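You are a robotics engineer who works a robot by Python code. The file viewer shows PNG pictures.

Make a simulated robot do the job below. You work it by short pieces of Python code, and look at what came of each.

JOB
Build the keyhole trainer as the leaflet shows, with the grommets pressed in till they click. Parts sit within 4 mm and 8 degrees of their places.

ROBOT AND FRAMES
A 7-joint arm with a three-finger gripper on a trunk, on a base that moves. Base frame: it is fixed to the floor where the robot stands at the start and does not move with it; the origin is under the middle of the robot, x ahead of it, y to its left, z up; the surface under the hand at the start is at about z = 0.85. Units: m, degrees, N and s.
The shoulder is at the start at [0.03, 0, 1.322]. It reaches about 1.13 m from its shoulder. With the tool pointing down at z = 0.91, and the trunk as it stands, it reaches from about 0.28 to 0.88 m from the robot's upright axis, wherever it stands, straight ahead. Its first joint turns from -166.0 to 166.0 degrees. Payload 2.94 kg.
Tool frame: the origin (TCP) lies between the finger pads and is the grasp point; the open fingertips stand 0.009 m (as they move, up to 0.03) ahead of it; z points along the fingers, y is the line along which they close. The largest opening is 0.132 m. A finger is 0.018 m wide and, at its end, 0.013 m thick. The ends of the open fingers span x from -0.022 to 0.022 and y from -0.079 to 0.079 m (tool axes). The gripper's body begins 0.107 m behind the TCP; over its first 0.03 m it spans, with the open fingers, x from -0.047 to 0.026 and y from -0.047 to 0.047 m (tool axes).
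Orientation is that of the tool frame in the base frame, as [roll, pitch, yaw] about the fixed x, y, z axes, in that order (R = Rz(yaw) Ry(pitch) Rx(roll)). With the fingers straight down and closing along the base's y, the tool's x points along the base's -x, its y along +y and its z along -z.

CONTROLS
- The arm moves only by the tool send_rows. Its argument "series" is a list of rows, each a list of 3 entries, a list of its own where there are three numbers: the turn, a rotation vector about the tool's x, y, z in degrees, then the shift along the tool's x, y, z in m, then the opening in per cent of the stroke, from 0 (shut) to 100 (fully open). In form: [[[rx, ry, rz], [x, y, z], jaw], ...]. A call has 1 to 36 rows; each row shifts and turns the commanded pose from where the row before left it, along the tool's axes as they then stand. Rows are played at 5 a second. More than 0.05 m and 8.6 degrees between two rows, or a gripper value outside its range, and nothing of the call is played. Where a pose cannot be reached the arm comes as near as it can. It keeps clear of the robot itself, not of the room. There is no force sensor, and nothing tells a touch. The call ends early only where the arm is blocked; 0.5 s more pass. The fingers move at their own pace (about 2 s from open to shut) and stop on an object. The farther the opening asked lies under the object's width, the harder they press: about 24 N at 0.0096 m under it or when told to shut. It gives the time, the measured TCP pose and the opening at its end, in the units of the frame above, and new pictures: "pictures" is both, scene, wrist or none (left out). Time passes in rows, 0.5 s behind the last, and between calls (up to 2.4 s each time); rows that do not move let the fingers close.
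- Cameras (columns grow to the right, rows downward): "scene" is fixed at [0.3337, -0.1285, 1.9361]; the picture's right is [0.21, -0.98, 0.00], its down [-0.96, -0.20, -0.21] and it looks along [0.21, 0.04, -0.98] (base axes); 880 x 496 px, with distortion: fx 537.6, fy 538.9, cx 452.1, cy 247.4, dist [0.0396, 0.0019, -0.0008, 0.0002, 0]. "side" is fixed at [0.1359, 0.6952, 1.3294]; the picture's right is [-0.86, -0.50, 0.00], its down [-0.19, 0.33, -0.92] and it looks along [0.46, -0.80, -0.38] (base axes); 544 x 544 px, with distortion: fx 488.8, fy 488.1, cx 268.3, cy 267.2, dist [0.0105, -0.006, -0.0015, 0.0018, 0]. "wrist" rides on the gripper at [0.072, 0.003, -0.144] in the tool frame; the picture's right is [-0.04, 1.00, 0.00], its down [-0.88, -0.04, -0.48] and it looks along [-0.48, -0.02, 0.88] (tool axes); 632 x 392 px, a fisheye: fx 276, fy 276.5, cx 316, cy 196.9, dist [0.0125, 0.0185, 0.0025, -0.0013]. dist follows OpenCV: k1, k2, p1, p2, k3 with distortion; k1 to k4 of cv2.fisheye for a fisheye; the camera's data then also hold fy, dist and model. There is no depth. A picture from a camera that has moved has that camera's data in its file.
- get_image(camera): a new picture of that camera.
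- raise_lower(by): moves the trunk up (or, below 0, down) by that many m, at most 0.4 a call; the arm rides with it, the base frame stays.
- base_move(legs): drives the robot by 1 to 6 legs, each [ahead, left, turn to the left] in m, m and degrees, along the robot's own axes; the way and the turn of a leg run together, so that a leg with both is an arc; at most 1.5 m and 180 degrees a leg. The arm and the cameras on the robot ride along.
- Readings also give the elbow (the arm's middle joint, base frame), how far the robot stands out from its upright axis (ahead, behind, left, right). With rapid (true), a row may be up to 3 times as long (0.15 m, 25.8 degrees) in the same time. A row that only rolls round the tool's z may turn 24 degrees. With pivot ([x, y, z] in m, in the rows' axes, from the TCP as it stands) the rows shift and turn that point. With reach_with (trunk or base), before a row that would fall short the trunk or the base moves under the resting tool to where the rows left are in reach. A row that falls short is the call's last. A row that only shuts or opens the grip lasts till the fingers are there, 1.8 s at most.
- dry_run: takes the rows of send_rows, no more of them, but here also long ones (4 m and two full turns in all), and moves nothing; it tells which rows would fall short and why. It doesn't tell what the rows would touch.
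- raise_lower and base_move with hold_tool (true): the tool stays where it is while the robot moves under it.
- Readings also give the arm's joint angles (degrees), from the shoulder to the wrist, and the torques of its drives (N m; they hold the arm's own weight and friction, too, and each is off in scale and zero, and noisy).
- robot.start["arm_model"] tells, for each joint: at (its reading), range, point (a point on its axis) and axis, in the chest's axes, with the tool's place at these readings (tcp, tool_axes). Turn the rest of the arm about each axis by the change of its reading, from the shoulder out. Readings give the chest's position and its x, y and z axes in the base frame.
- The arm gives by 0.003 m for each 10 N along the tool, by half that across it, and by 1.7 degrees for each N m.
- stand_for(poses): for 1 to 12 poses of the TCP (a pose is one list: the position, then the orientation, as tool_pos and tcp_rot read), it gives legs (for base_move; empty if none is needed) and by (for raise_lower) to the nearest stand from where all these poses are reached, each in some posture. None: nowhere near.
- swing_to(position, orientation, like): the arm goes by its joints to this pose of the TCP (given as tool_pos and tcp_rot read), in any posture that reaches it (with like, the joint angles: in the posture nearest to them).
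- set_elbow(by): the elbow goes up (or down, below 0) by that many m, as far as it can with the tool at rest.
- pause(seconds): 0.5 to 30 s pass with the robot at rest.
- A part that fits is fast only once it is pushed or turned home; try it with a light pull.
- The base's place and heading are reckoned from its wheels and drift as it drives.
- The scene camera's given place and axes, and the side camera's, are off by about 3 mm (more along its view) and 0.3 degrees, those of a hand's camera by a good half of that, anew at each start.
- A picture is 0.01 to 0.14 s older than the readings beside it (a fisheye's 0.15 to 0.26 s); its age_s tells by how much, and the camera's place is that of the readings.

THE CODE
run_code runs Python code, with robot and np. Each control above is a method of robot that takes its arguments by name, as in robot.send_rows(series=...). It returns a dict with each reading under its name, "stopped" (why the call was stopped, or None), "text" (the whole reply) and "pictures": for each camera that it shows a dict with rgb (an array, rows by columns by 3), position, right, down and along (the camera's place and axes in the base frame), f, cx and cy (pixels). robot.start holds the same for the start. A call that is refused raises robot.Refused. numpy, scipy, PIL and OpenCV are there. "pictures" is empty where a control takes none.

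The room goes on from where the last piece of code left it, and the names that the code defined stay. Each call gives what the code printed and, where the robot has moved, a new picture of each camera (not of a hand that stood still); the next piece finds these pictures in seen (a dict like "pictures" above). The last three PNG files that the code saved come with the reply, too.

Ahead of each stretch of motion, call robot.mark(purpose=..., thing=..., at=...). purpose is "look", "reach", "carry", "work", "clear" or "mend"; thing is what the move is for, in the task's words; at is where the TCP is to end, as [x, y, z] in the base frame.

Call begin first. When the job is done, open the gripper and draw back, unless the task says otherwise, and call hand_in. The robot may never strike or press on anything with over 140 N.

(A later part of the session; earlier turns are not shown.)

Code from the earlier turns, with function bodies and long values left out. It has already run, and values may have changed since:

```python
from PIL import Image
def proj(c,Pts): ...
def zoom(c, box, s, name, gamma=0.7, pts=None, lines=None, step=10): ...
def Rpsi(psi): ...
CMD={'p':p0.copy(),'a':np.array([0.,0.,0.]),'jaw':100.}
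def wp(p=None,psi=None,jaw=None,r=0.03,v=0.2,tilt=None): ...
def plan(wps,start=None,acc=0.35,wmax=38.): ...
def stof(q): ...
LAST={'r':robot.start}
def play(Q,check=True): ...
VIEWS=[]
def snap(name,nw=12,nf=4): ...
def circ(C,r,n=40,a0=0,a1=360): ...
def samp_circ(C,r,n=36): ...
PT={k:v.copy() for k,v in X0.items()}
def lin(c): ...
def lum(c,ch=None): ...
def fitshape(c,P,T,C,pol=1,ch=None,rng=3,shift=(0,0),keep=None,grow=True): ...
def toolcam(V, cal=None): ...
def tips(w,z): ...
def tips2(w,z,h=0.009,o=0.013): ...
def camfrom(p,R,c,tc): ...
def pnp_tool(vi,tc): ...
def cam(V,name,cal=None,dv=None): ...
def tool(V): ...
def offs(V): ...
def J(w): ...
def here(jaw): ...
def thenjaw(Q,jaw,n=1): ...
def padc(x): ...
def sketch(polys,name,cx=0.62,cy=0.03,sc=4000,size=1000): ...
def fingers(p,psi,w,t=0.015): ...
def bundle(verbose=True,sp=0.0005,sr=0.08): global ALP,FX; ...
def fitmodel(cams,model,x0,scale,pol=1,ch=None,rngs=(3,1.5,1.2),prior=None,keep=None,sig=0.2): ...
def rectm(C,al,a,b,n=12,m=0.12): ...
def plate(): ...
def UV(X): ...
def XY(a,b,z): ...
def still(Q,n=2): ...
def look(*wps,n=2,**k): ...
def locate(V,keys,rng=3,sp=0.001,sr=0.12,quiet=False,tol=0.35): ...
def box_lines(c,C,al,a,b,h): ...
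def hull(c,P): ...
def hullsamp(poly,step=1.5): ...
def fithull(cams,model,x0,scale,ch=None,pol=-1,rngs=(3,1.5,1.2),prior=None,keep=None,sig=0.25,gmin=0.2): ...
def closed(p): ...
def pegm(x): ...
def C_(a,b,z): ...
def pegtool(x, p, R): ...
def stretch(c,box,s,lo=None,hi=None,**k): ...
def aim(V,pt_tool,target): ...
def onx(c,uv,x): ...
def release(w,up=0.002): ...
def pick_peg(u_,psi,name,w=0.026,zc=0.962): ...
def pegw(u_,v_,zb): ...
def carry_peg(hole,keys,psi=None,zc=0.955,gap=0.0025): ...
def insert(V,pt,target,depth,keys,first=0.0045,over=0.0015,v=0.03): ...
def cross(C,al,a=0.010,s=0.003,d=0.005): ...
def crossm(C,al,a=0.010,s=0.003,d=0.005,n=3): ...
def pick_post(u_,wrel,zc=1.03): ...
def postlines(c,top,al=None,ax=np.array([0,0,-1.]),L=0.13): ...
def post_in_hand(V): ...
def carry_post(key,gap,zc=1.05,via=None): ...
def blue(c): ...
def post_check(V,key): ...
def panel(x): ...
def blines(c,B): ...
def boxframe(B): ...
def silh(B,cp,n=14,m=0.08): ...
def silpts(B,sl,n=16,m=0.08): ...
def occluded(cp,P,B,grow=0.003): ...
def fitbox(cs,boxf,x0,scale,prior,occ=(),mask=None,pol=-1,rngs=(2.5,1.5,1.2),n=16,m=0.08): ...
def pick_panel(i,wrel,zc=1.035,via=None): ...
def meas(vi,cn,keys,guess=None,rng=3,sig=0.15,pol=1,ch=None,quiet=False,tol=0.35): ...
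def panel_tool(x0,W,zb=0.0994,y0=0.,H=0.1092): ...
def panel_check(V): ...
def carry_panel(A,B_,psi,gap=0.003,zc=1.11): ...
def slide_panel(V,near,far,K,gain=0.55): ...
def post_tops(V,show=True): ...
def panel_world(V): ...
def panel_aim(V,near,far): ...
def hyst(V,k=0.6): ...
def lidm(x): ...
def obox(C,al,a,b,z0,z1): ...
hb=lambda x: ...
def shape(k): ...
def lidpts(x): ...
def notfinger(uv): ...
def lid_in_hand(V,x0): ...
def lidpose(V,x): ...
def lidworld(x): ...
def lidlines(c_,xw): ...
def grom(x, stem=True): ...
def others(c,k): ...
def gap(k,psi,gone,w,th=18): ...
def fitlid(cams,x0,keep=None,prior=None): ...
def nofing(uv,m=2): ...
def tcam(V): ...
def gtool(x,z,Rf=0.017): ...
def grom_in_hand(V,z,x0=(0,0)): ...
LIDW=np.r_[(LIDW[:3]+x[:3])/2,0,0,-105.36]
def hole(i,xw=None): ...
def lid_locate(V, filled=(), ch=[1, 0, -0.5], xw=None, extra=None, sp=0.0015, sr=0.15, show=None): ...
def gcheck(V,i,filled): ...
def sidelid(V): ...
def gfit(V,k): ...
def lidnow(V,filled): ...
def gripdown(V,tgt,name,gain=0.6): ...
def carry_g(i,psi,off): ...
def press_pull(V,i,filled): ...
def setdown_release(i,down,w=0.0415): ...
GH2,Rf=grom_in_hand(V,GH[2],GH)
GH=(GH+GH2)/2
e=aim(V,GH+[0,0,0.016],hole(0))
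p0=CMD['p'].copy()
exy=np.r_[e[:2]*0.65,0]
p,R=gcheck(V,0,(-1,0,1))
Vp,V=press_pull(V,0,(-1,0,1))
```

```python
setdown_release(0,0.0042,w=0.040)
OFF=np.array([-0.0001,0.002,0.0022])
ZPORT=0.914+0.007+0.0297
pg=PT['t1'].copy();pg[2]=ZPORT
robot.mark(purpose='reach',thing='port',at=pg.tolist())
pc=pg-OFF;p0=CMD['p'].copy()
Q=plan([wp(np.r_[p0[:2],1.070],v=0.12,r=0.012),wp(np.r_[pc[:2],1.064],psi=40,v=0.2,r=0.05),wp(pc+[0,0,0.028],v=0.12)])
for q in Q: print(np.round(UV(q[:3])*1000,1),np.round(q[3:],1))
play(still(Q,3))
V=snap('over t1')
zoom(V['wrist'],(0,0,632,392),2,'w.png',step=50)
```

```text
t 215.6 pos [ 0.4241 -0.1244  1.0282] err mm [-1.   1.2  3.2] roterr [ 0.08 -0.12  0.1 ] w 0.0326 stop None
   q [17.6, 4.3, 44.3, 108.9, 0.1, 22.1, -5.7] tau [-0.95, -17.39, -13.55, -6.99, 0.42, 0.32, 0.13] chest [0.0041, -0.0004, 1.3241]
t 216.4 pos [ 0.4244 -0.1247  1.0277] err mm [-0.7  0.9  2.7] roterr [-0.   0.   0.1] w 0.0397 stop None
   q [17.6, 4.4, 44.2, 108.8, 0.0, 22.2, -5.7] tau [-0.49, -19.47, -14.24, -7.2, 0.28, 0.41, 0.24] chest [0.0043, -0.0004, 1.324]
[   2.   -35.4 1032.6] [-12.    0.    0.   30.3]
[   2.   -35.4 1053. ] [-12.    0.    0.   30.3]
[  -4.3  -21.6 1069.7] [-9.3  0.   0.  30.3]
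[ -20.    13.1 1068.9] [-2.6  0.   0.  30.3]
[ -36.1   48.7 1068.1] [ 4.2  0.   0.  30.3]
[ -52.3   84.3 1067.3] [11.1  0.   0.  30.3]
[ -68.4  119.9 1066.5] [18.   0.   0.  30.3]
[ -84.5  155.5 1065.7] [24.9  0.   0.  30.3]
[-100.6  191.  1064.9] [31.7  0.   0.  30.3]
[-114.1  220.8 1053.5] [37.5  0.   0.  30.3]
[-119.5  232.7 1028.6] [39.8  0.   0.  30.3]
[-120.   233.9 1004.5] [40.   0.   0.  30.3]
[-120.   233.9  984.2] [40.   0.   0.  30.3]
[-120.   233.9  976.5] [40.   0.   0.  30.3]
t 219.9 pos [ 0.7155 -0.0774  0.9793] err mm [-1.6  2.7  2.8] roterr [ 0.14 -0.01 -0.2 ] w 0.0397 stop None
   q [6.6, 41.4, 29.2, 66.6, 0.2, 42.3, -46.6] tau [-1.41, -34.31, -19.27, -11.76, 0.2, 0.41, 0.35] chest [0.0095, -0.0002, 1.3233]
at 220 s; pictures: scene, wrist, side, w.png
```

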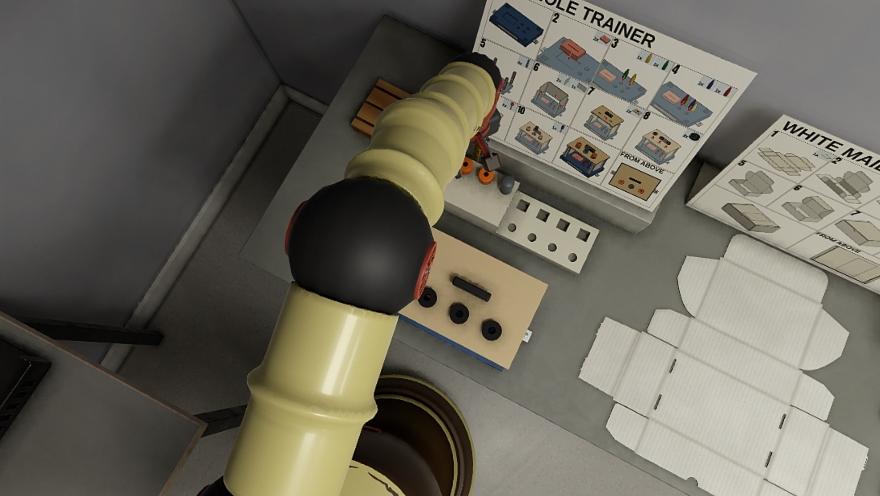

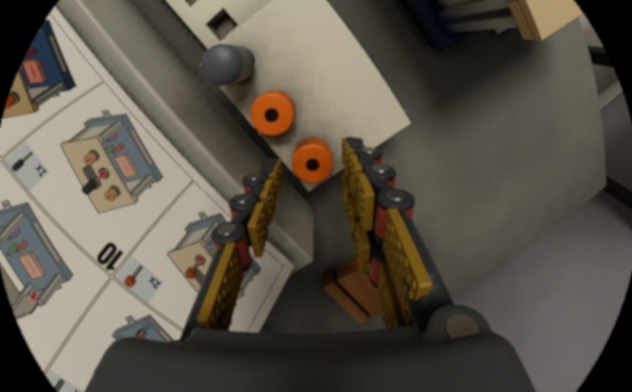

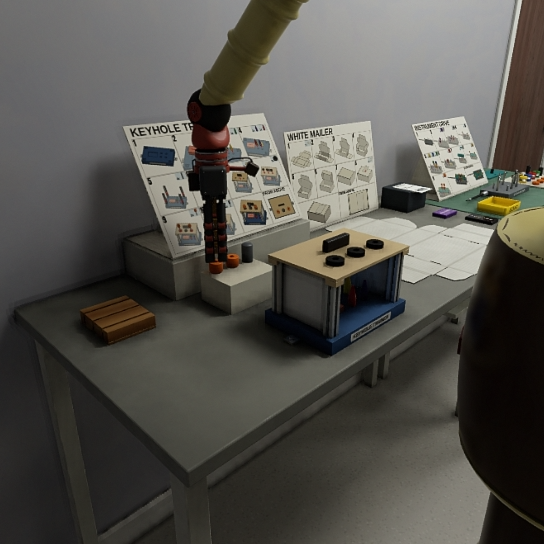

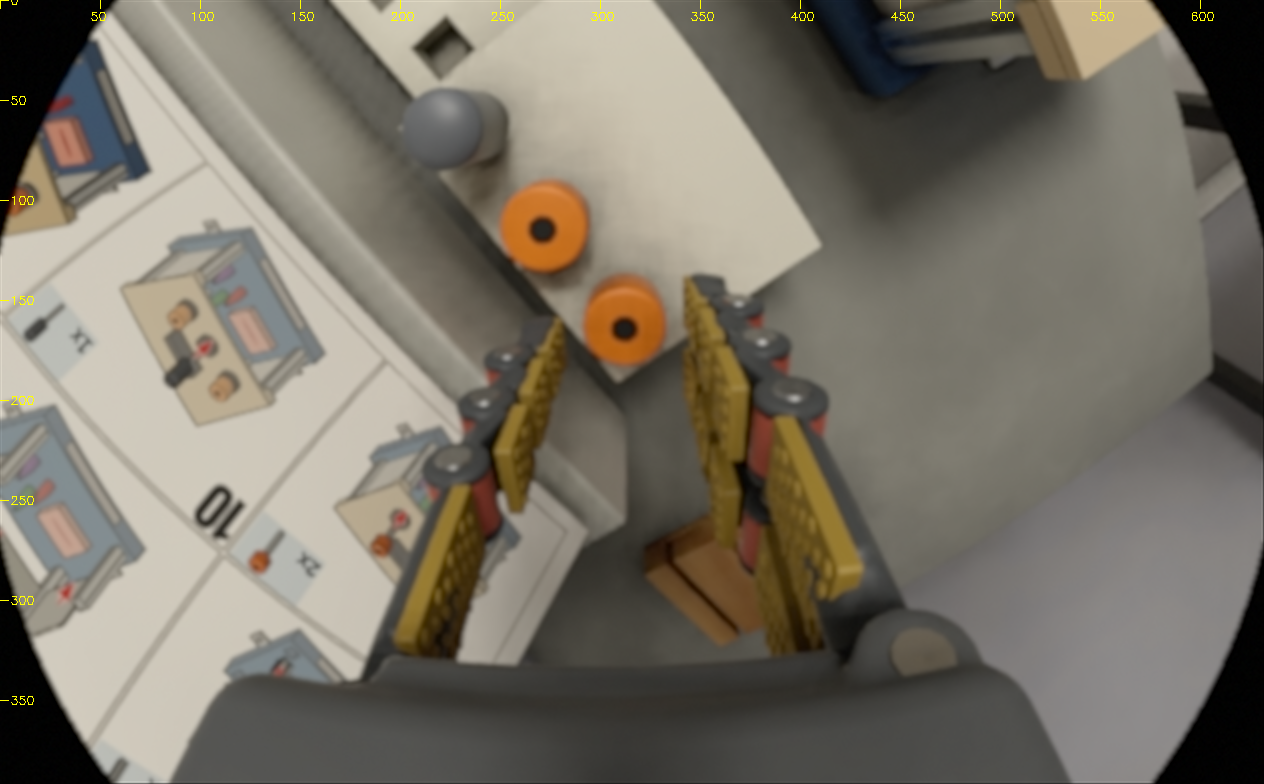

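```python
p,R=locate(V,['t1','t2','r0'],rng=4)
print('t1 in tool',np.round(R.inv().apply(PT['t1']-p)*1000,2))
xl=lidnow(V,(-1,0,1));sidelid(V)
def gromtops(V,use=(-1,0,1),xw=None):
    cams=[cam(V,'scene'),cam(V,'side')];out={}
    for i in use:
        x,inf=fithull(cams,lambda x:grom(np.r_[x,0.0171,0.0103,0.01,0.006],False),hole(i,xw)+[0,0,0.010],[.001]*3,pol=1)
        print('grommet',i,np.round(UV(x)*1000,2),'vs hole',np.round((x-hole(i,xw))*1000,2),round(inf['rms'],2),inf['n']);out[i]=x
    return out
gt=gromtops(V,(0,1),np.r_[xl[:2],0.99547,0,0,xl[5]])
zoom(cam(V,'side'),(260,220,420,295),7,'d.png',gamma=0.6)
Vo=V
if np.linalg.norm((PT['t1']-p)[:2])<0.003:
    V=gripdown(V,np.r_[PT['t1'][:2],ZPORT],'port')
    p,R=locate(V,['t2','r0'],rng=4,quiet=True);print(np.round(UV(p)*1000,2))
    zoom(V['wrist'],(200,80,430,300),5,'w.png',step=20,gamma=0.8)
```

```text
80 wrist t1 [312.07 164.38] d [ 2.67 -0.58] grow 0.39 rms 0.09 n 1.00 
80 wrist t2 [271.05 114.74] d [ 2.84 -0.82] grow 0.33 rms 0.10 n 1.00 
80 wrist r0 [221.15  23.95] d [ 2.39 -1.1 ] grow 0.59 rms 0.09 n 1.00 
vis-read [ 1.46 -1.19 -0.07] [-0.04 -0.08  0.12] vis-cmd [-0.18  1.53  2.73] [ 0.1  -0.09 -0.08] res [ 0.   -0.    0.02 -0.03 -0.06  0.06]
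t1 in tool [-0.26  0.3  40.55]
lid [  0.52  -0.79 996.36] [   0.15   -0.53 -105.36] 0.34 168
side: lid z 995.45 [ 0.2  -0.13] holes z [np.float64(995.19), np.float64(995.32), np.float64(995.46)] 0.45 105
grommet 0 [   0.66  -36.39 1005.63] vs hole [ 0.28 -0.11 10.16] 0.2 93
grommet 1 [  62.91  -36.14 1005.63] vs hole [ 0.28 -0.38 10.16] 0.18 95
e [  0.0759   0.4682 -28.532 ]
t 222.4 pos [ 0.717  -0.0786  0.9512] err mm [-0.2  1.2  3.2] roterr [ 0.08  0.06 -0.2 ] w 0.0293 stop None
   q [6.6, 43.9, 29.7, 65.4, 0.1, 40.6, -46.5] tau [-0.98, -35.23, -19.88, -10.42, 0.27, 0.41, 0.2] chest [0.0098, -0.0002, 1.3233]
vis-read [ 0.01  0.51 -0.47] [-0.03 -0.07  0.1 ] vis-cmd [-0.17  1.75  2.76] [ 0.05 -0.01 -0.1 ] res [ 0.05 -0.03 -0.06  0.05]
[-121.91  233.19  950.73]
at 222 s; pictures: scene, wrist, side, d.png, w.png
```

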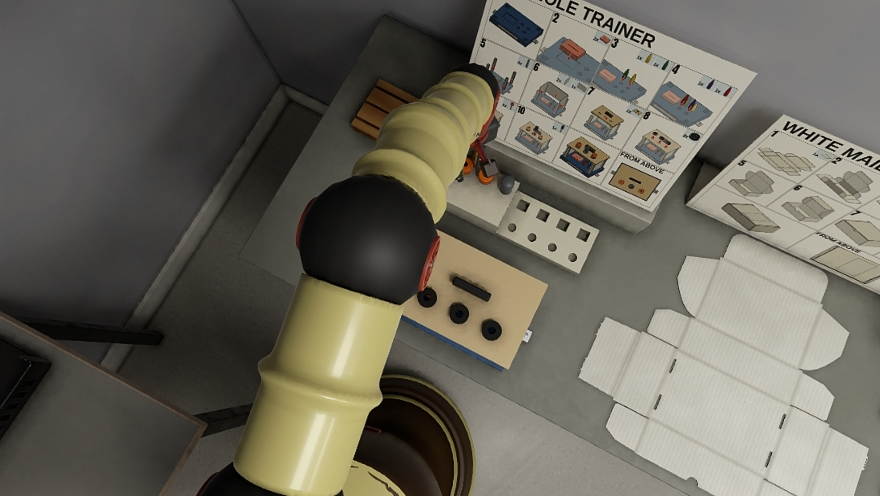

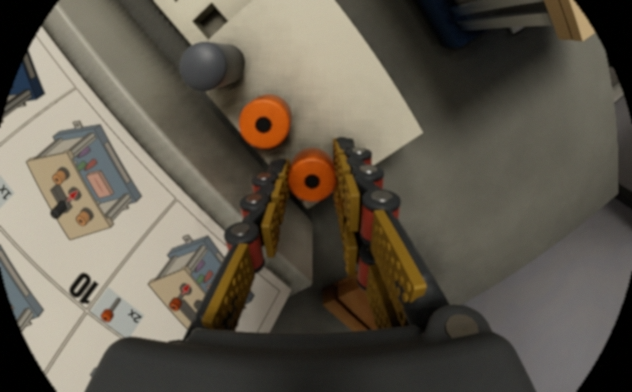

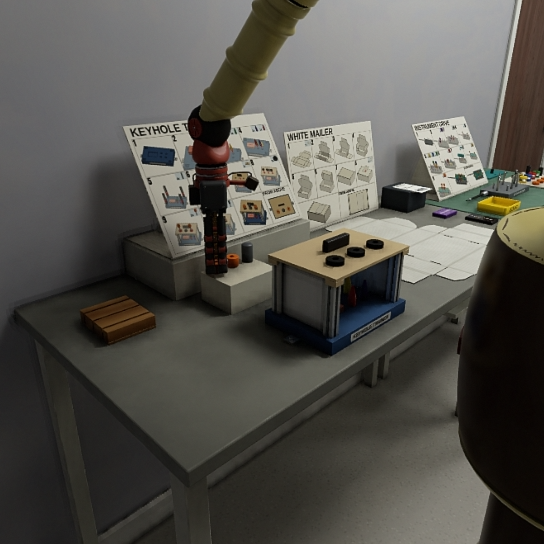

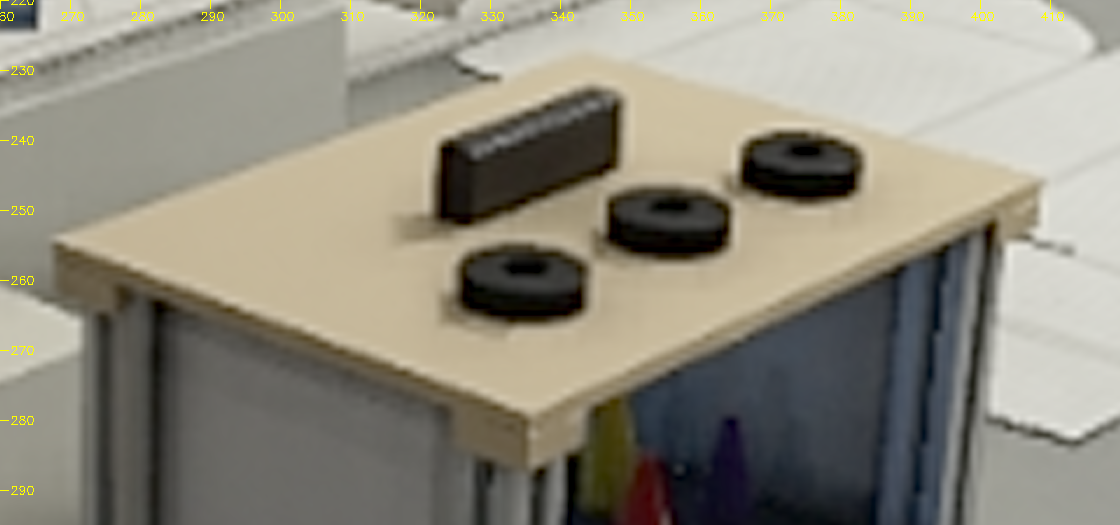

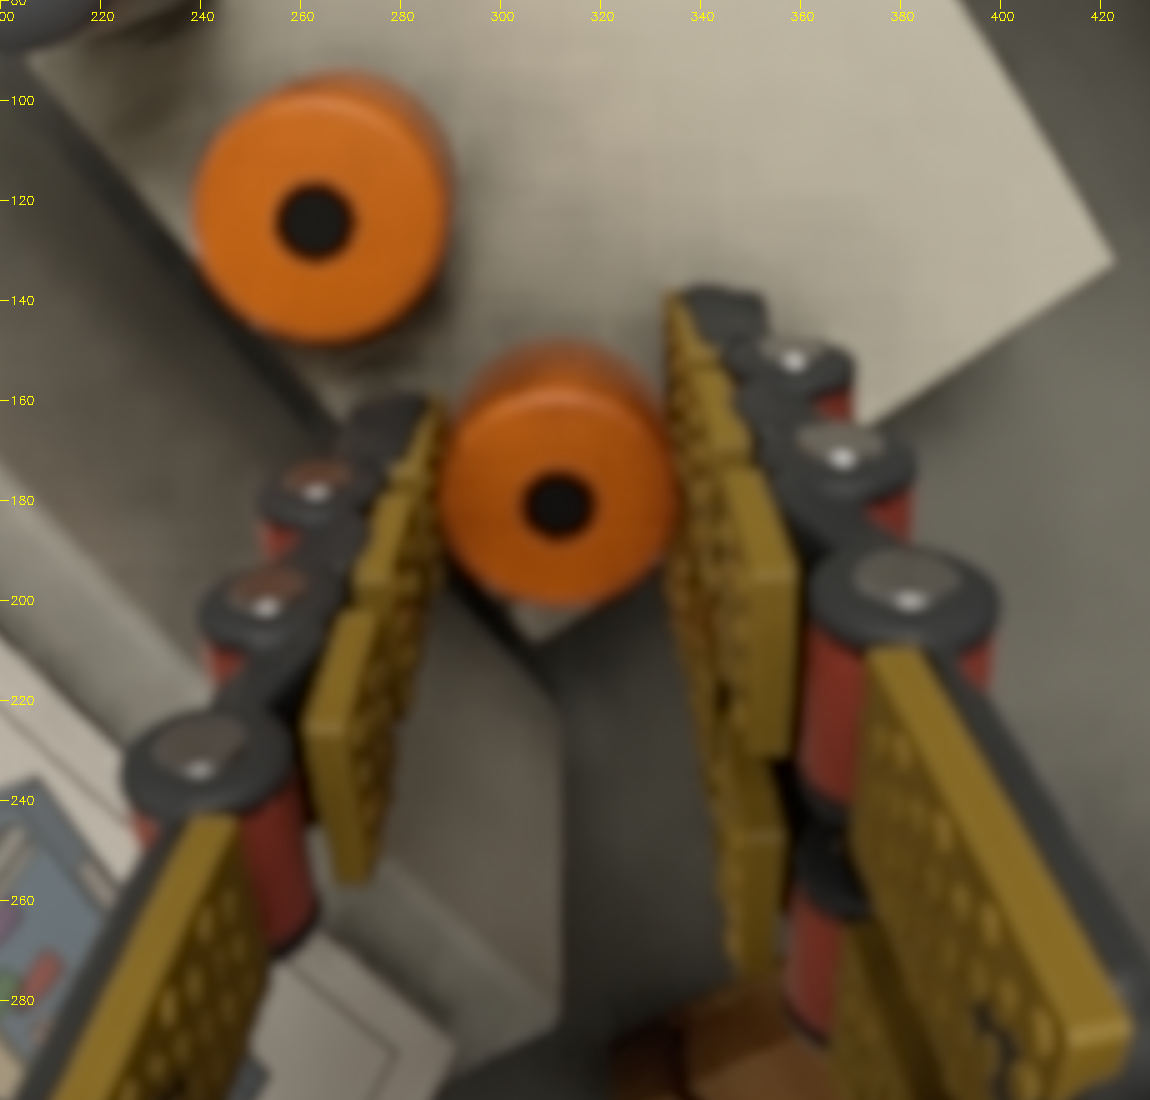

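```python
LIDW[:3]=XY(0.0007,-0.0009,0.99547);LIDW[5]=-105.36
def port_top(V,z,x0=(0,0)):
    tc=tcam(V)
    xb,ib=fitmodel([tc],lambda x,j:(lambda P,T:(P,T,np.cross(T,[0,0,1.])))(*samp_circ([x[0],x[1],z],x[2],36)),np.r_[x0[:2],0.0047],[.001]*3,pol=1,rngs=(2.5,1.5,1.2))
    print('port top in hand',np.round(xb*1000,2),round(ib['rms'],2),ib['n']);return np.r_[xb[:2],z]
PH=port_top(V,p[2]-0.9387);print(PH)
HELD=dict(name='port',top=PH)
psi=40
pT=hole(-1)+[0,0,0.010+0.004+0.064+0.0247]-Rpsi(psi).apply(PH);pc=pT-np.array([0.0,0.0022,0.003]);p0=CMD['p'].copy()
robot.mark(purpose='carry',thing='port',at=(pT-[0,0,0.068]).tolist())
Q=plan([wp(p0+[0,0,0.066],v=0.09,r=0.005),wp(np.r_[p0[:2],1.126],v=0.2,r=0.06),wp(np.r_[pc[:2],1.126],psi=psi,v=0.2,r=0.018),wp(pc,v=0.08)])
for q in Q: print(np.round(UV(q[:3])*1000,1),np.round(q[3:],1))
play(still(Q,3))
V=snap('hov t1',nf=10)
zoom(V['wrist'],(230,90,400,230),7,'w.png',step=20,gamma=0.6)
zoom(V['side'],(295,180,375,280),10,'d.png',gamma=0.6)
```

```text
port top in hand [0.15 0.33 5.08] 0.13 36
[0.0002 0.0003 0.012 ]
[-120.3  233.8  955.4] [40.  0.  0.  0.]
[-120.3  233.8  972.2] [40.  0.  0.  0.]
[-120.3  233.8  989.5] [40.  0.  0.  0.]
[-120.3  233.8 1006.8] [40.  0.  0.  0.]
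[-120.3  233.8 1029. ] [40.  0.  0.  0.]
[-120.3  233.8 1063.7] [40.  0.  0.  0.]
[-118.9  227.7 1101.2] [40.  0.  0.  0.]
[-112.3  198.8 1123.8] [40.  0.  0.  0.]
[-103.9  161.5 1126. ] [40.  0.  0.  0.]
[ -95.4  124.1 1126. ] [40.  0.  0.  0.]
[ -86.9   86.6 1126. ] [40.  0.  0.  0.]
[ -78.3   49.1 1126. ] [40.  0.  0.  0.]
[ -69.8   11.6 1126. ] [40.  0.  0.  0.]
[ -62.5  -20.7 1125.9] [40.  0.  0.  0.]
[ -59.2  -35.3 1114.6] [40.  0.  0.  0.]
[ -59.   -36.  1107.2] [40.  0.  0.  0.]
t 227.1 pos [ 0.4406 -0.0643  1.1088] err mm [-0.2  2.4  1.6] roterr [ 0.08  0.06 -0.2 ] w 0.0293 stop None
   q [9.2, -3.2, 39.3, 111.0, 0.1, 32.7, -49.2] tau [-1.18, -16.56, -14.62, -9.81, 0.37, 0.24, 0.24] chest [0.0054, 0.0006, 1.3233]
at 227 s; pictures: scene, wrist, side, w.png, d.png
```

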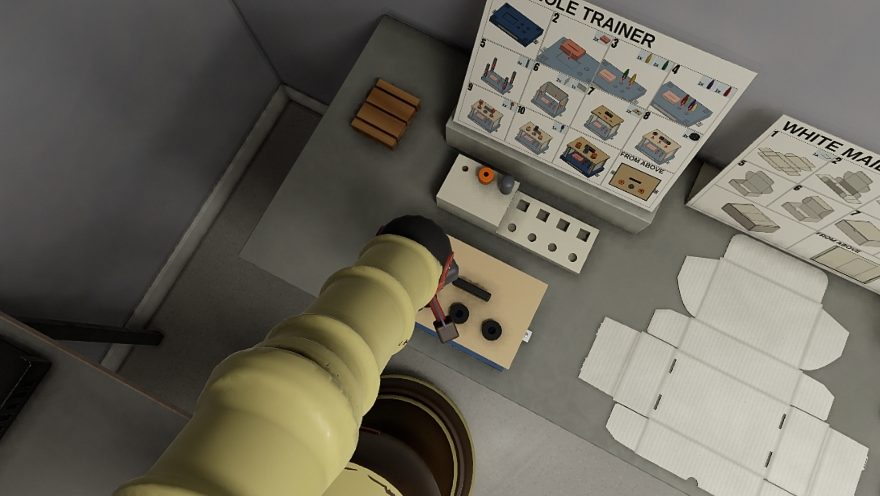

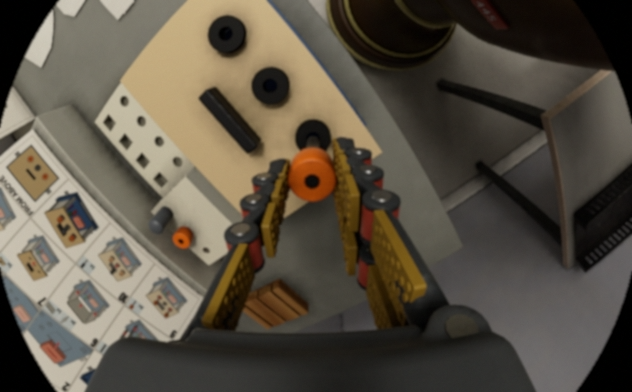

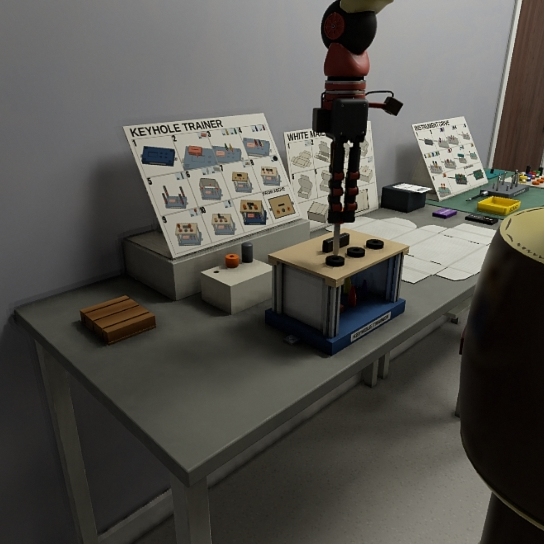

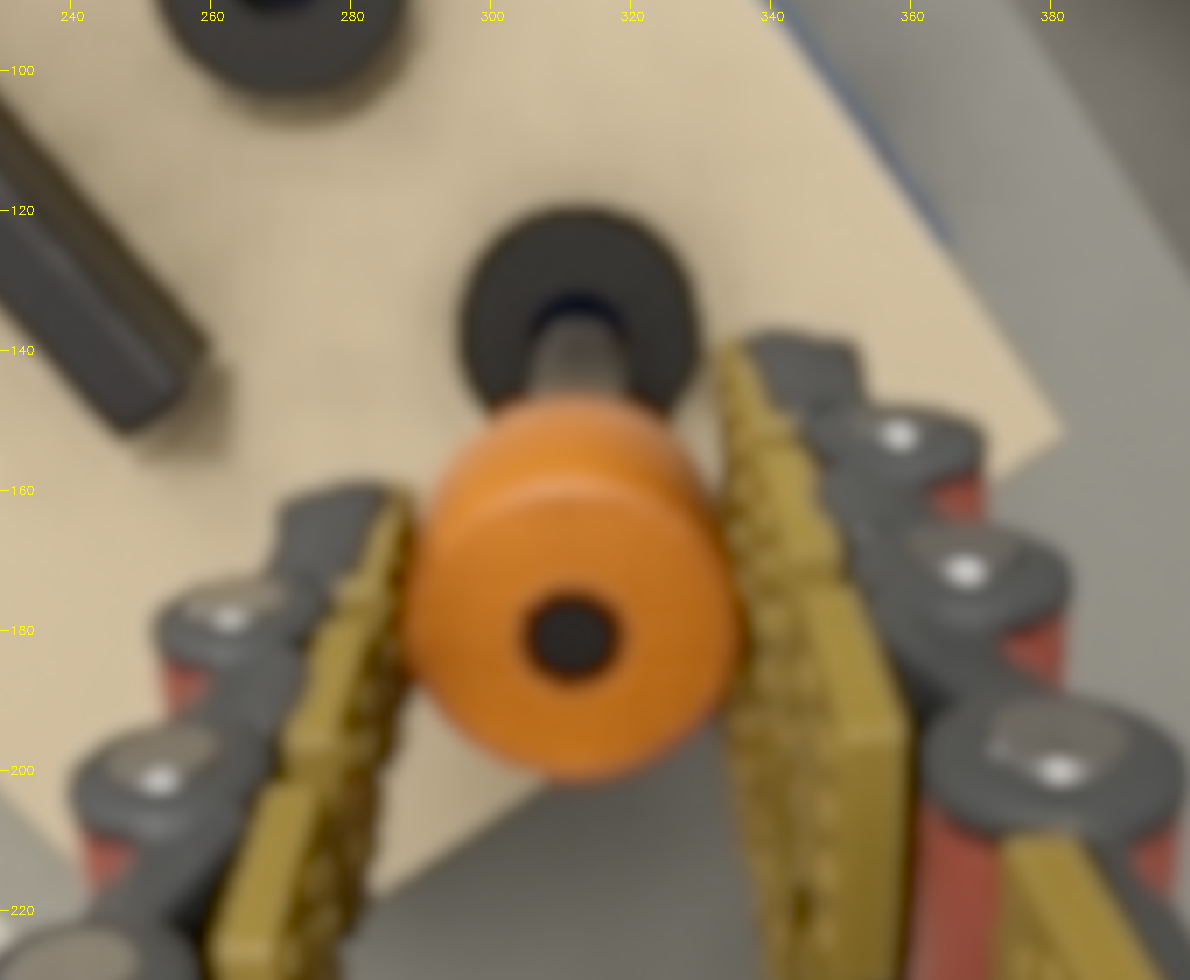

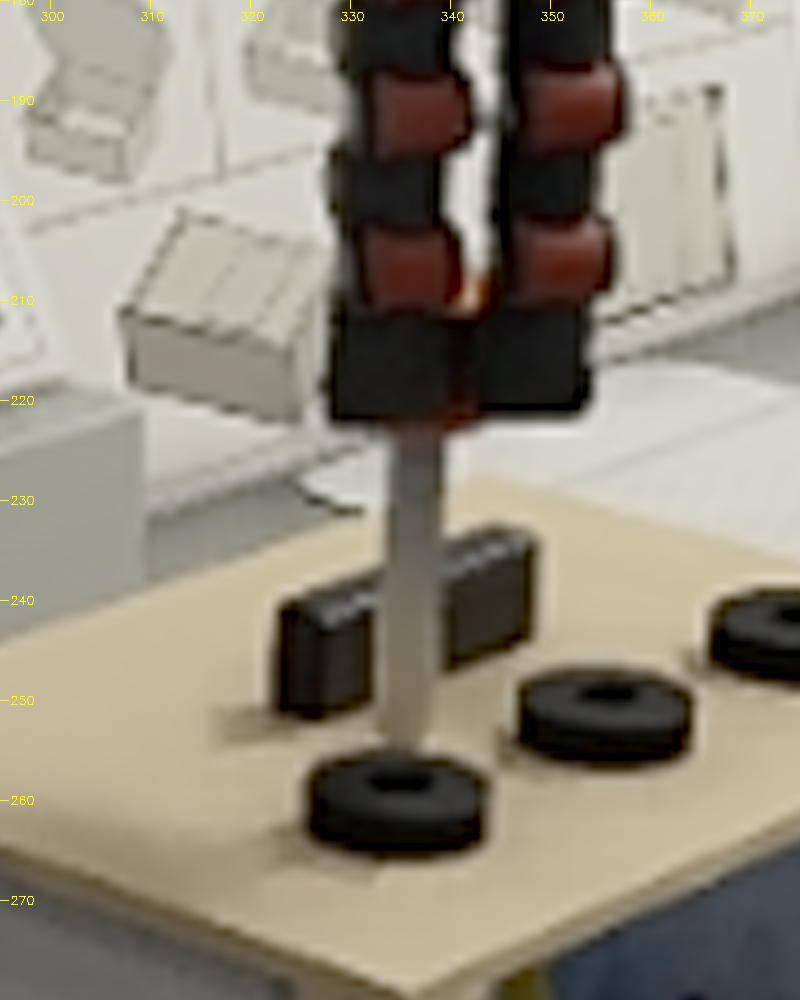

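```python
def bore_check(V,i,PH,L=0.060,hh=0.0247,show=True,rs=0.0055):
    p,R=lid_locate(V,filled=(-1,0,1),ch=[1,0,-1],extra=lambda uv:np.hypot(uv[:,0]-311,uv[:,1]-177)>34)
    cw=cam(V,'wrist');G0=hole(i)+[0,0,0.010]
    x,inf=fithull([cw],lambda x:grom(np.r_[x[:2],G0[2],0.01712,0.0103,0.01,0.006],False),G0[:2],[.001]*2,pol=1,keep=lambda uv,j:nofing(uv,2)&(uv[:,1]<146))
    G=np.r_[x,G0[2]];print('grommet vs model',np.round((G-G0)*1000,2),round(inf['rms'],2),inf['n'])
    tip=PH+[0,0,hh+L]
    print('bore in tool',np.round(R.inv().apply(G-p)*1000,2),'aim',np.round(aim(V,tip,G)*1000,2),'tilt',np.round(offs(V)[1],2))
    if show:
        S=p+R.apply(np.vstack([circ(PH+[0,0,hh],rs),circ(PH+[0,0,hh+L-0.003],rs),circ(PH+[0,0,hh+L],rs-0.002)]))
        cs=cam(V,'side')
        a=zoom(cw,(285,112,340,162),14,None,gamma=0.5,lines=[proj(cw,circ(G,0.0067,41,0,359.9)),closed(hull(cw,S)[0])])
        u0,v0=np.round(proj(cs,G)[0]).astype(int)
        b=zoom(cs,(u0-15,v0-40,u0+15,v0+10),14,None,gamma=0.6,lines=[proj(cs,circ(G,0.0067,41,0,359.9)),closed(hull(cs,S)[0])])
        Image.fromarray(np.hstack([a,b])).save('w.png')
    return p,R,G
PH2=port_top(V,PH[2],PH)
p,R,G=bore_check(V,-1,PH2)
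```

```text
port top in hand [0.18 0.32 5.08] 0.13 36
lidloc vis-read [-0.08 -0.46  1.78] [0.03 0.04 0.02] vis-cmd [-0.26  1.89  3.38] [ 0.11  0.1  -0.18] rms 0.14 54 grow 0.01 sd [0.37 0.42 0.61]
grommet vs model [0.03 0.14 0.  ] 0.14 52
bore in tool [ -0.37   0.22 105.11] aim [ 0.47  0.3  -8.38] tilt [ 0.11  0.1  -0.18]
at 227 s; pictures: w.png
```

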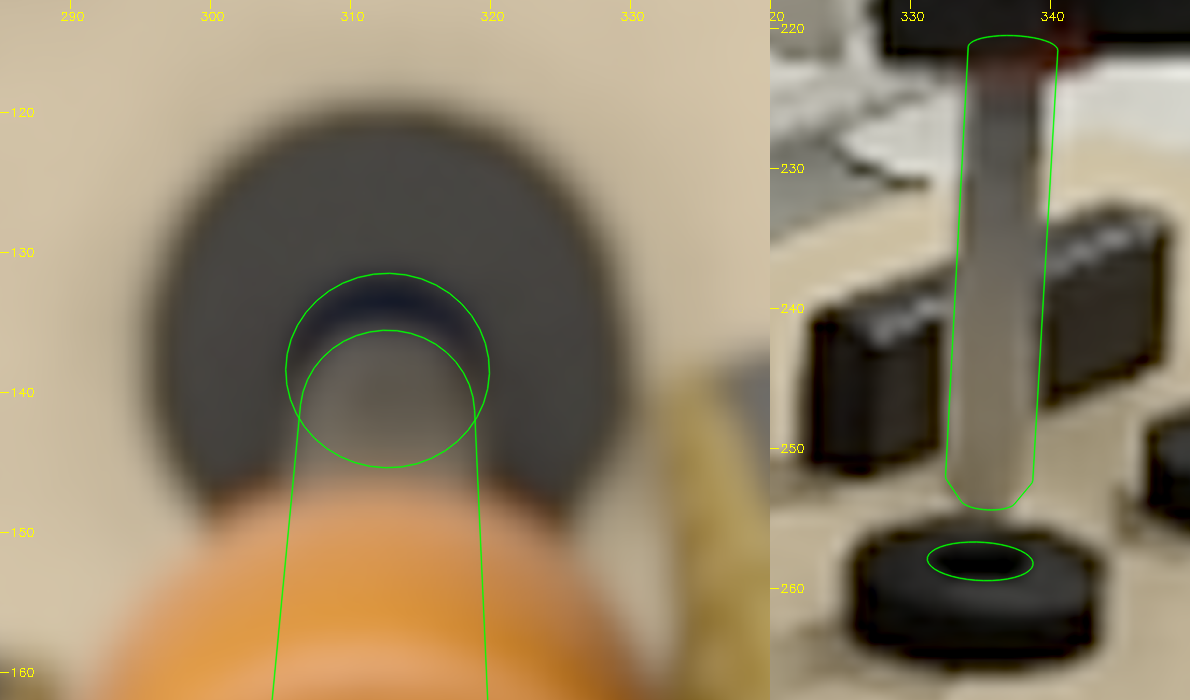

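```python
PH=(PH+PH2)/2
def slide_in(V,i,PH,G,name,hh=0.0247,L=0.060,gain=0.4):
    p,R=tool(V);e=aim(V,PH+[0,0,hh+L],G);p0=CMD['p'].copy();exy=np.r_[e[:2]*gain,0]
    robot.mark(purpose='carry',thing=name,at=(p+e-[0,0,L]).tolist())
    look(wp(p0+exy+[0,0,e[2]+0.004],v=0.03,r=0.002),wp(p0+exy+[0,0,e[2]-0.006],v=0.025),n=2)
    V=snap(name+' start');port_top(V,PH[2],PH) if name=='port' else None
    p,R=lid_locate(V,filled=(-1,0,1),ch=[1,0,-1],extra=lambda uv:np.hypot(uv[:,0]-311,uv[:,1]-177)>34)
    e=aim(V,PH+[0,0,hh+L],G);print('aim',np.round(e*1000,2))
    if e[2]<0.0045 or np.linalg.norm(e[:2])>0.0016: print('NOT FREE');return V,False
    eh=aim(V,PH+[0,0,hh],G);p0=CMD['p'].copy();exy=np.r_[eh[:2]*0.5,0]
    look(wp(p0+exy+[0,0,eh[2]+0.005],v=0.06,r=0.002),wp(p0+exy+[0,0,eh[2]-0.0015],v=0.02),n=2)
    V=snap(name+' in');port_top(V,PH[2],PH) if name=='port' else None
    p,R=lid_locate(V,filled=(-1,0,1),ch=[1,0,-1],extra=lambda uv:np.hypot(uv[:,0]-311,uv[:,1]-177)>34)
    print('head bottom to grommet top',np.round(aim(V,PH+[0,0,hh],G)*1000,2))
    return V,True
V,ok=slide_in(V,-1,PH,G,'port')
zoom(V['side'],(295,210,395,310),9,'d.png',gamma=0.6)
```

```text
t 228.1 pos [ 0.4403 -0.0651  1.0942] err mm [-0.7  1.4  1.4] roterr [ 0.14 -0.01 -0.2 ] w 0.0293 stop None
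   q [9.2, -2.1, 40.4, 110.7, 0.2, 30.7, -49.2] tau [-1.2, -16.87, -14.17, -9.24, 0.13, 0.45, 0.31] chest [0.0054, 0.0006, 1.3233]
port top in hand [0.18 0.31 5.07] 0.15 36
lidloc vis-read [ 0.19 -0.4   1.67] [ 0.08  0.09 -0.05] vis-cmd [-0.48  1.04  3.05] [ 0.22  0.08 -0.25] rms 0.21 55 grow 0.07 sd [0.38 0.43 0.57]
aim [0.46 0.82 6.33]
t 230.0 pos [ 0.4404 -0.0632  1.042 ] err mm [-0.8  2.8  4.3] roterr [-0.  -0.  -0.2] w 0.0293 stop None
   q [9.0, 2.8, 44.0, 108.7, 0.1, 24.2, -49.0] tau [-1.37, -16.56, -13.19, -7.27, 0.21, 0.42, 0.29] chest [0.0053, 0.0006, 1.3233]
port top in hand [0.17 0.33 5.08] 0.14 36
lidloc vis-read [ 0.01 -0.74  1.16] [ 0.08  0.1  -0.01] vis-cmd [-0.75  2.08  5.51] [ 0.08  0.1  -0.21] rms 0.18 59 grow 0.05 sd [0.21 0.3  0.36]
head bottom to grommet top [ 0.48 -0.41 -0.96]
at 230 s; pictures: scene, wrist, side, d.png
```

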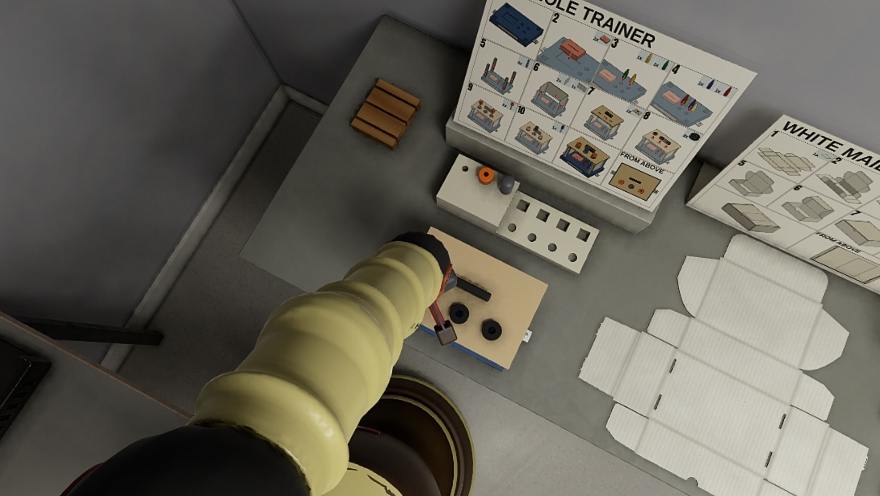

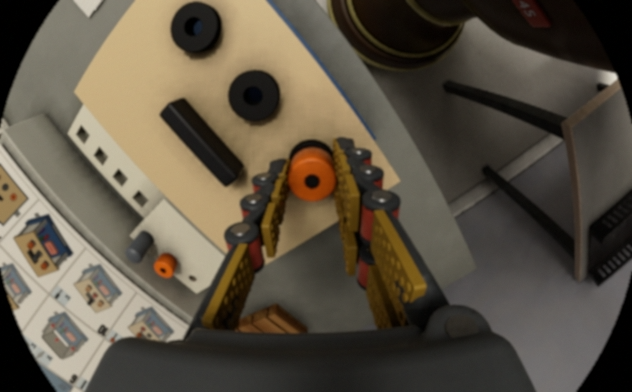

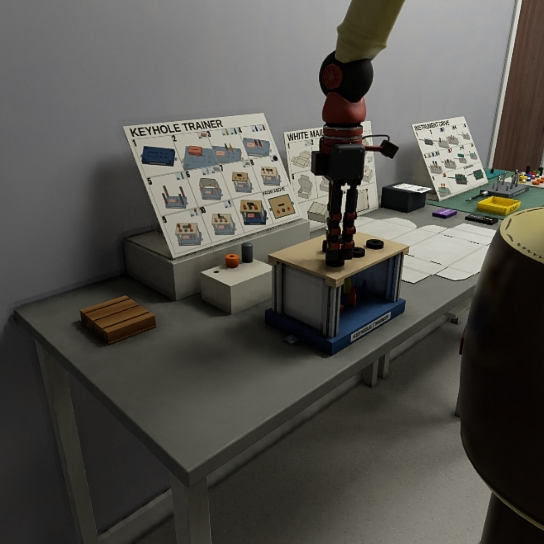

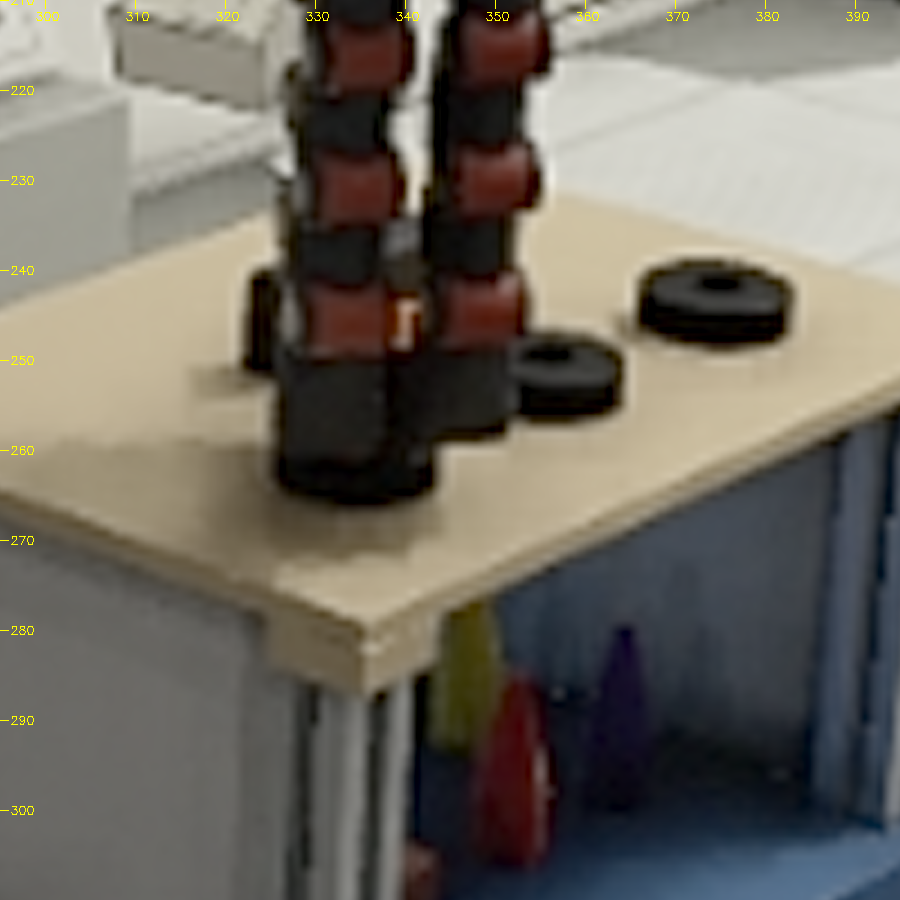

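```python
def next_reach(name,pg,w,look_h,ztr=1.080,psi=40):
    p0=CMD['p'].copy()
    robot.mark(purpose='clear',thing=HELD['name'],at=np.r_[p0[:2]+OFF[:2],ztr].tolist())
    play(release(w,up=0.0015))
    robot.mark(purpose='reach',thing=name,at=pg.tolist())
    pc=pg-OFF;p0=CMD['p'].copy()
    Q=plan([wp(np.r_[p0[:2],ztr],v=0.12,r=0.012),wp(np.r_[pc[:2],ztr-0.008],psi=psi,v=0.2,r=0.05),wp(pc+[0,0,look_h],v=0.12)])
    for q in Q: print(np.round(UV(q[:3])*1000,1),np.round(q[3:],1))
    play(still(Q,3))
    return snap('over '+name)
OFF=np.array([-0.0002,0.0017,0.0027])
V=next_reach('port',np.r_[PT['t2'][:2],ZPORT],0.039,0.028)
p,R=locate(V,['t2','r0','r1','r2','q0'],rng=4)
print('t2 in tool',np.round(R.inv().apply(PT['t2']-p)*1000,2))
zoom(cam(V,'side'),(260,210,420,320),7,'d.png',gamma=0.6)
```

```text
t 230.9 pos [ 0.4415 -0.0635  1.0416] err mm [0.3 2.5 2.4] roterr [ 0.08  0.06 -0.2 ] w 0.0387 stop None
   q [9.1, 2.9, 44.0, 108.7, 0.0, 24.3, -49.0] tau [-0.92, -18.61, -14.5, -7.99, 0.23, 0.29, 0.28] chest [0.0058, 0.0005, 1.3233]
[ -59.7  -35.8 1046.3] [40.   0.   0.  29.5]
[ -59.7  -35.8 1065.6] [40.   0.   0.  29.5]
[ -60.8  -17.9 1079.5] [40.   0.   0.  29.5]
[ -62.9   19.2 1078.4] [40.   0.   0.  29.5]
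[ -65.1   56.9 1077.2] [40.   0.   0.  29.5]
[ -67.3   94.6 1076.1] [40.   0.   0.  29.5]
[ -69.4  132.3 1075. ] [40.   0.   0.  29.5]
[ -71.6  170.  1073.9] [40.   0.   0.  29.5]
[ -73.7  206.1 1069.6] [40.   0.   0.  29.5]
[ -75.   228.4 1049.6] [40.   0.   0.  29.5]
[ -75.3  233.7 1025.2] [40.   0.   0.  29.5]
[ -75.3  233.8 1002.5] [40.   0.   0.  29.5]
[-75.3 233.8 983.2] [40.   0.   0.  29.5]
[-75.3 233.8 976. ] [40.   0.   0.  29.5]
t 234.4 pos [ 0.7047 -0.1206  0.9778] err mm [-0.4  2.6  1.8] roterr [ 0.08  0.06 -0.2 ] w 0.0387 stop None
   q [10.3, 40.5, 30.2, 67.0, 0.0, 41.8, -50.2] tau [-0.94, -34.54, -19.82, -11.27, 0.23, 0.52, 0.33] chest [0.0087, 0.001, 1.3248]
85 wrist t2 [312.04 165.43] d [1.73 1.1 ] grow 0.26 rms 0.11 n 1.00 
85 wrist r0 [251.89  61.05] d [1.74 0.74] grow 0.53 rms 0.07 n 1.00 
85 wrist r1 [220.84  24.54] d [1.87 0.68] grow 0.49 rms 0.06 n 1.00 
85 wrist r2 [191.35  -8.72] d [1.85 1.09] grow 0.15 rms 0.31 n 0.33 BAD
85 wrist q0 [298.52  23.96] d [1.88 0.88] grow 0.33 rms 0.11 n 1.00 
vis-read [ 0.04 -1.44  0.12] [-0.1  -0.06  0.09] vis-cmd [-0.38  1.15  1.92] [-0.03  0.01 -0.11] res [ 0.05 -0.03  0.01  0.01 -0.06 -0.05 -0.04  0.06]
t2 in tool [-0.5   0.31 39.22]
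at 234 s; pictures: scene, wrist, side, d.png
```

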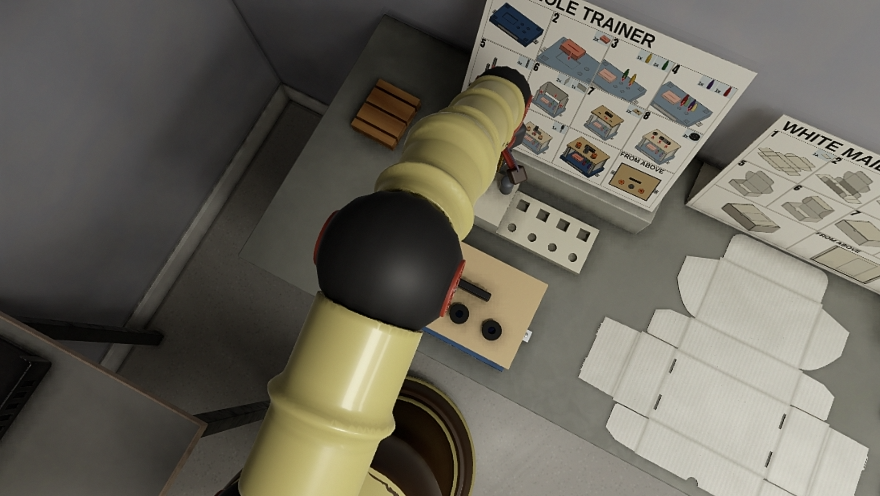

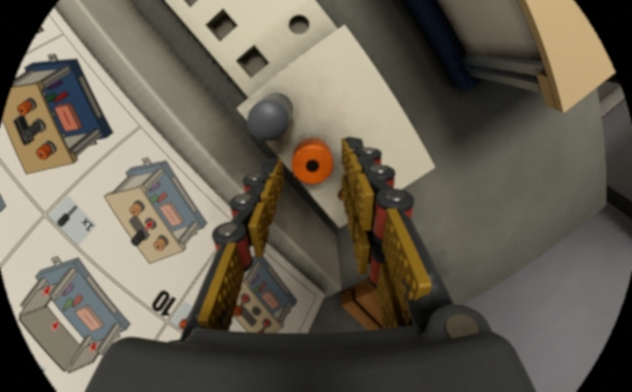

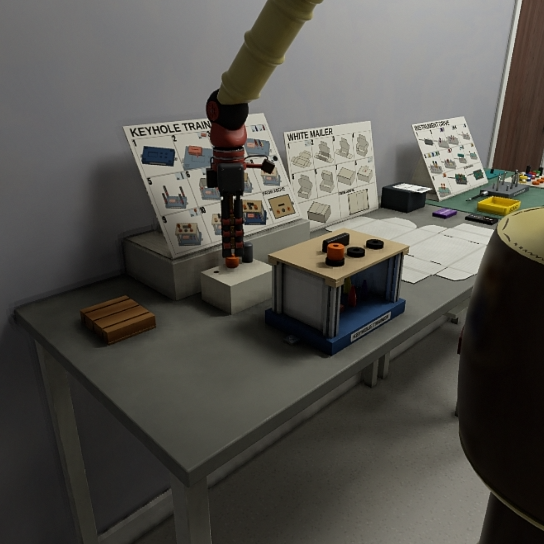

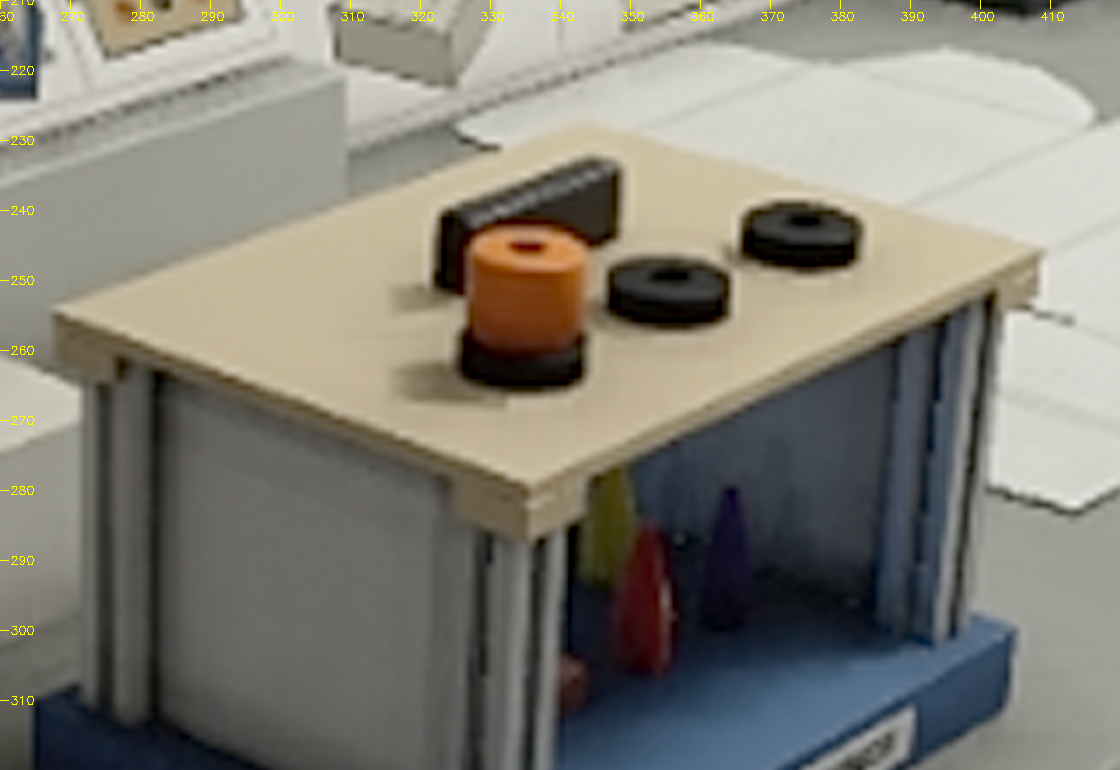

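```python
V=gripdown(V,np.r_[PT['t2'][:2],ZPORT],'port')
p,R=locate(V,['r0','r1','q0'],rng=4,quiet=True);print(np.round(UV(p)*1000,2))
PH=port_top(V,p[2]-0.9387);print(PH)
w=LAST['r']['opening'] if 'opening' in LAST['r'] else None
print(w,[k for k in LAST['r']])
def carry_long(name,i,PH,hh,L,off,ztr,psi=40):
    pT=hole(i)+[0,0,0.010+0.005+L+hh]-Rpsi(psi).apply(PH);pc=pT-off;p0=CMD['p'].copy()
    robot.mark(purpose='carry',thing=name,at=(pT-[0,0,L+0.005]).tolist())
    Q=plan([wp(p0+[0,0,0.066],v=0.09,r=0.005),wp(np.r_[p0[:2],ztr],v=0.2,r=0.06),wp(np.r_[pc[:2],ztr],psi=psi,v=0.2,r=0.02),wp(pc,v=0.08)])
    for q in Q: print(np.round(UV(q[:3])*1000,1),np.round(q[3:],1))
    play(still(Q,3))
    return snap('hov '+name,nf=10)
if np.linalg.norm(PH[:2])<0.002:
    V=carry_long('port',1,PH,0.0247,0.063,np.array([-0.0004,0.0008,0.003]),1.132)
    PH2=port_top(V,PH[2],PH)
    p,R,G=bore_check(V,1,PH2,L=0.062)
```

```text
e [  0.1825   0.546  -27.2155]
t 236.9 pos [ 0.7042 -0.1208  0.9497] err mm [-1.   2.1  0.9] roterr [ 0.01  0.14 -0.  ] w 0.0292 stop None
   q [10.3, 43.1, 30.7, 65.8, 0.0, 40.2, -50.2] tau [-1.16, -35.25, -19.57, -10.86, 0.29, 0.3, 0.27] chest [0.0089, 0.0009, 1.3248]
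vis-read [ 0.71 -1.08  0.15] [-0.03 -0.02 -0.06] vis-cmd [-0.31  0.99  1.07] [-0.02  0.12 -0.06] res [-0.    0.   -0.01 -0.1  -0.02  0.09]
[-76.49 233.25 949.85]
port top in hand [-0.41  0.41  5.09] 0.12 36
[-0.0004  0.0004  0.0112]
None ['stopped', 'text', 't', 'tool_pos', 'tcp_rot', 'gripper_width', 'joint angles', 'joint torques', 'elbow', "joints allow a turn about the tool's z of", 'trunk travel left (down, up)', 'robot x, y, heading', 'stands out', 'chest position', 'chest axes', 'pictures']
[-75.6 233.8 956.2] [40.  0.  0.  0.]
[-75.6 233.8 973. ] [40.  0.  0.  0.]
[-75.6 233.8 990.2] [40.  0.  0.  0.]
[ -75.6  233.8 1007.5] [40.  0.  0.  0.]
[ -75.6  233.8 1029.6] [40.  0.  0.  0.]
[ -75.6  233.8 1064.2] [40.  0.  0.  0.]
[ -73.4  229.6 1102. ] [40.  0.  0.  0.]
[ -61.2  205.9 1127.8] [40.  0.  0.  0.]
[ -43.7  172.3 1132. ] [40.  0.  0.  0.]
[ -26.1  138.2 1132. ] [40.  0.  0.  0.]
[  -8.5  104.1 1132. ] [40.  0.  0.  0.]
[   9.2   70.1 1132. ] [40.  0.  0.  0.]
[  26.8   36.  1132. ] [40.  0.  0.  0.]
[  44.4    1.9 1132. ] [40.  0.  0.  0.]
[  59.5  -27.2 1130.2] [40.  0.  0.  0.]
[  64.   -35.9 1113.7] [40.  0.  0.  0.]
[  64.   -35.9 1106.3] [40.  0.  0.  0.]
t 241.6 pos [ 0.4067 -0.1829  1.109 ] err mm [-1.3  2.3  2.7] roterr [ 0.01  0.14 -0.  ] w 0.0292 stop None
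   q [26.2, -3.0, 39.8, 110.0, 0.0, 33.1, -66.1] tau [-1.24, -16.48, -14.56, -10.12, 0.21, 0.39, 0.31] chest [0.0035, -0.0019, 1.3244]
port top in hand [-0.4   0.44  5.09] 0.12 36
lidloc vis-read [ 0.04 -1.59  0.57] [ 0.11 -0.01 -0.05] vis-cmd [-1.23  0.76  3.25] [ 0.12  0.13 -0.05] rms 0.13 68 grow 0.04 sd [0.34 0.28 0.61]
grommet vs model [-0.15 -0.13  0.  ] 0.11 51
bore in tool [ -0.91  -0.41 104.1 ] aim [ 0.92 -0.31 -6.25] tilt [ 0.12  0.13 -0.05]
at 242 s; pictures: scene, wrist, side, w.png
```

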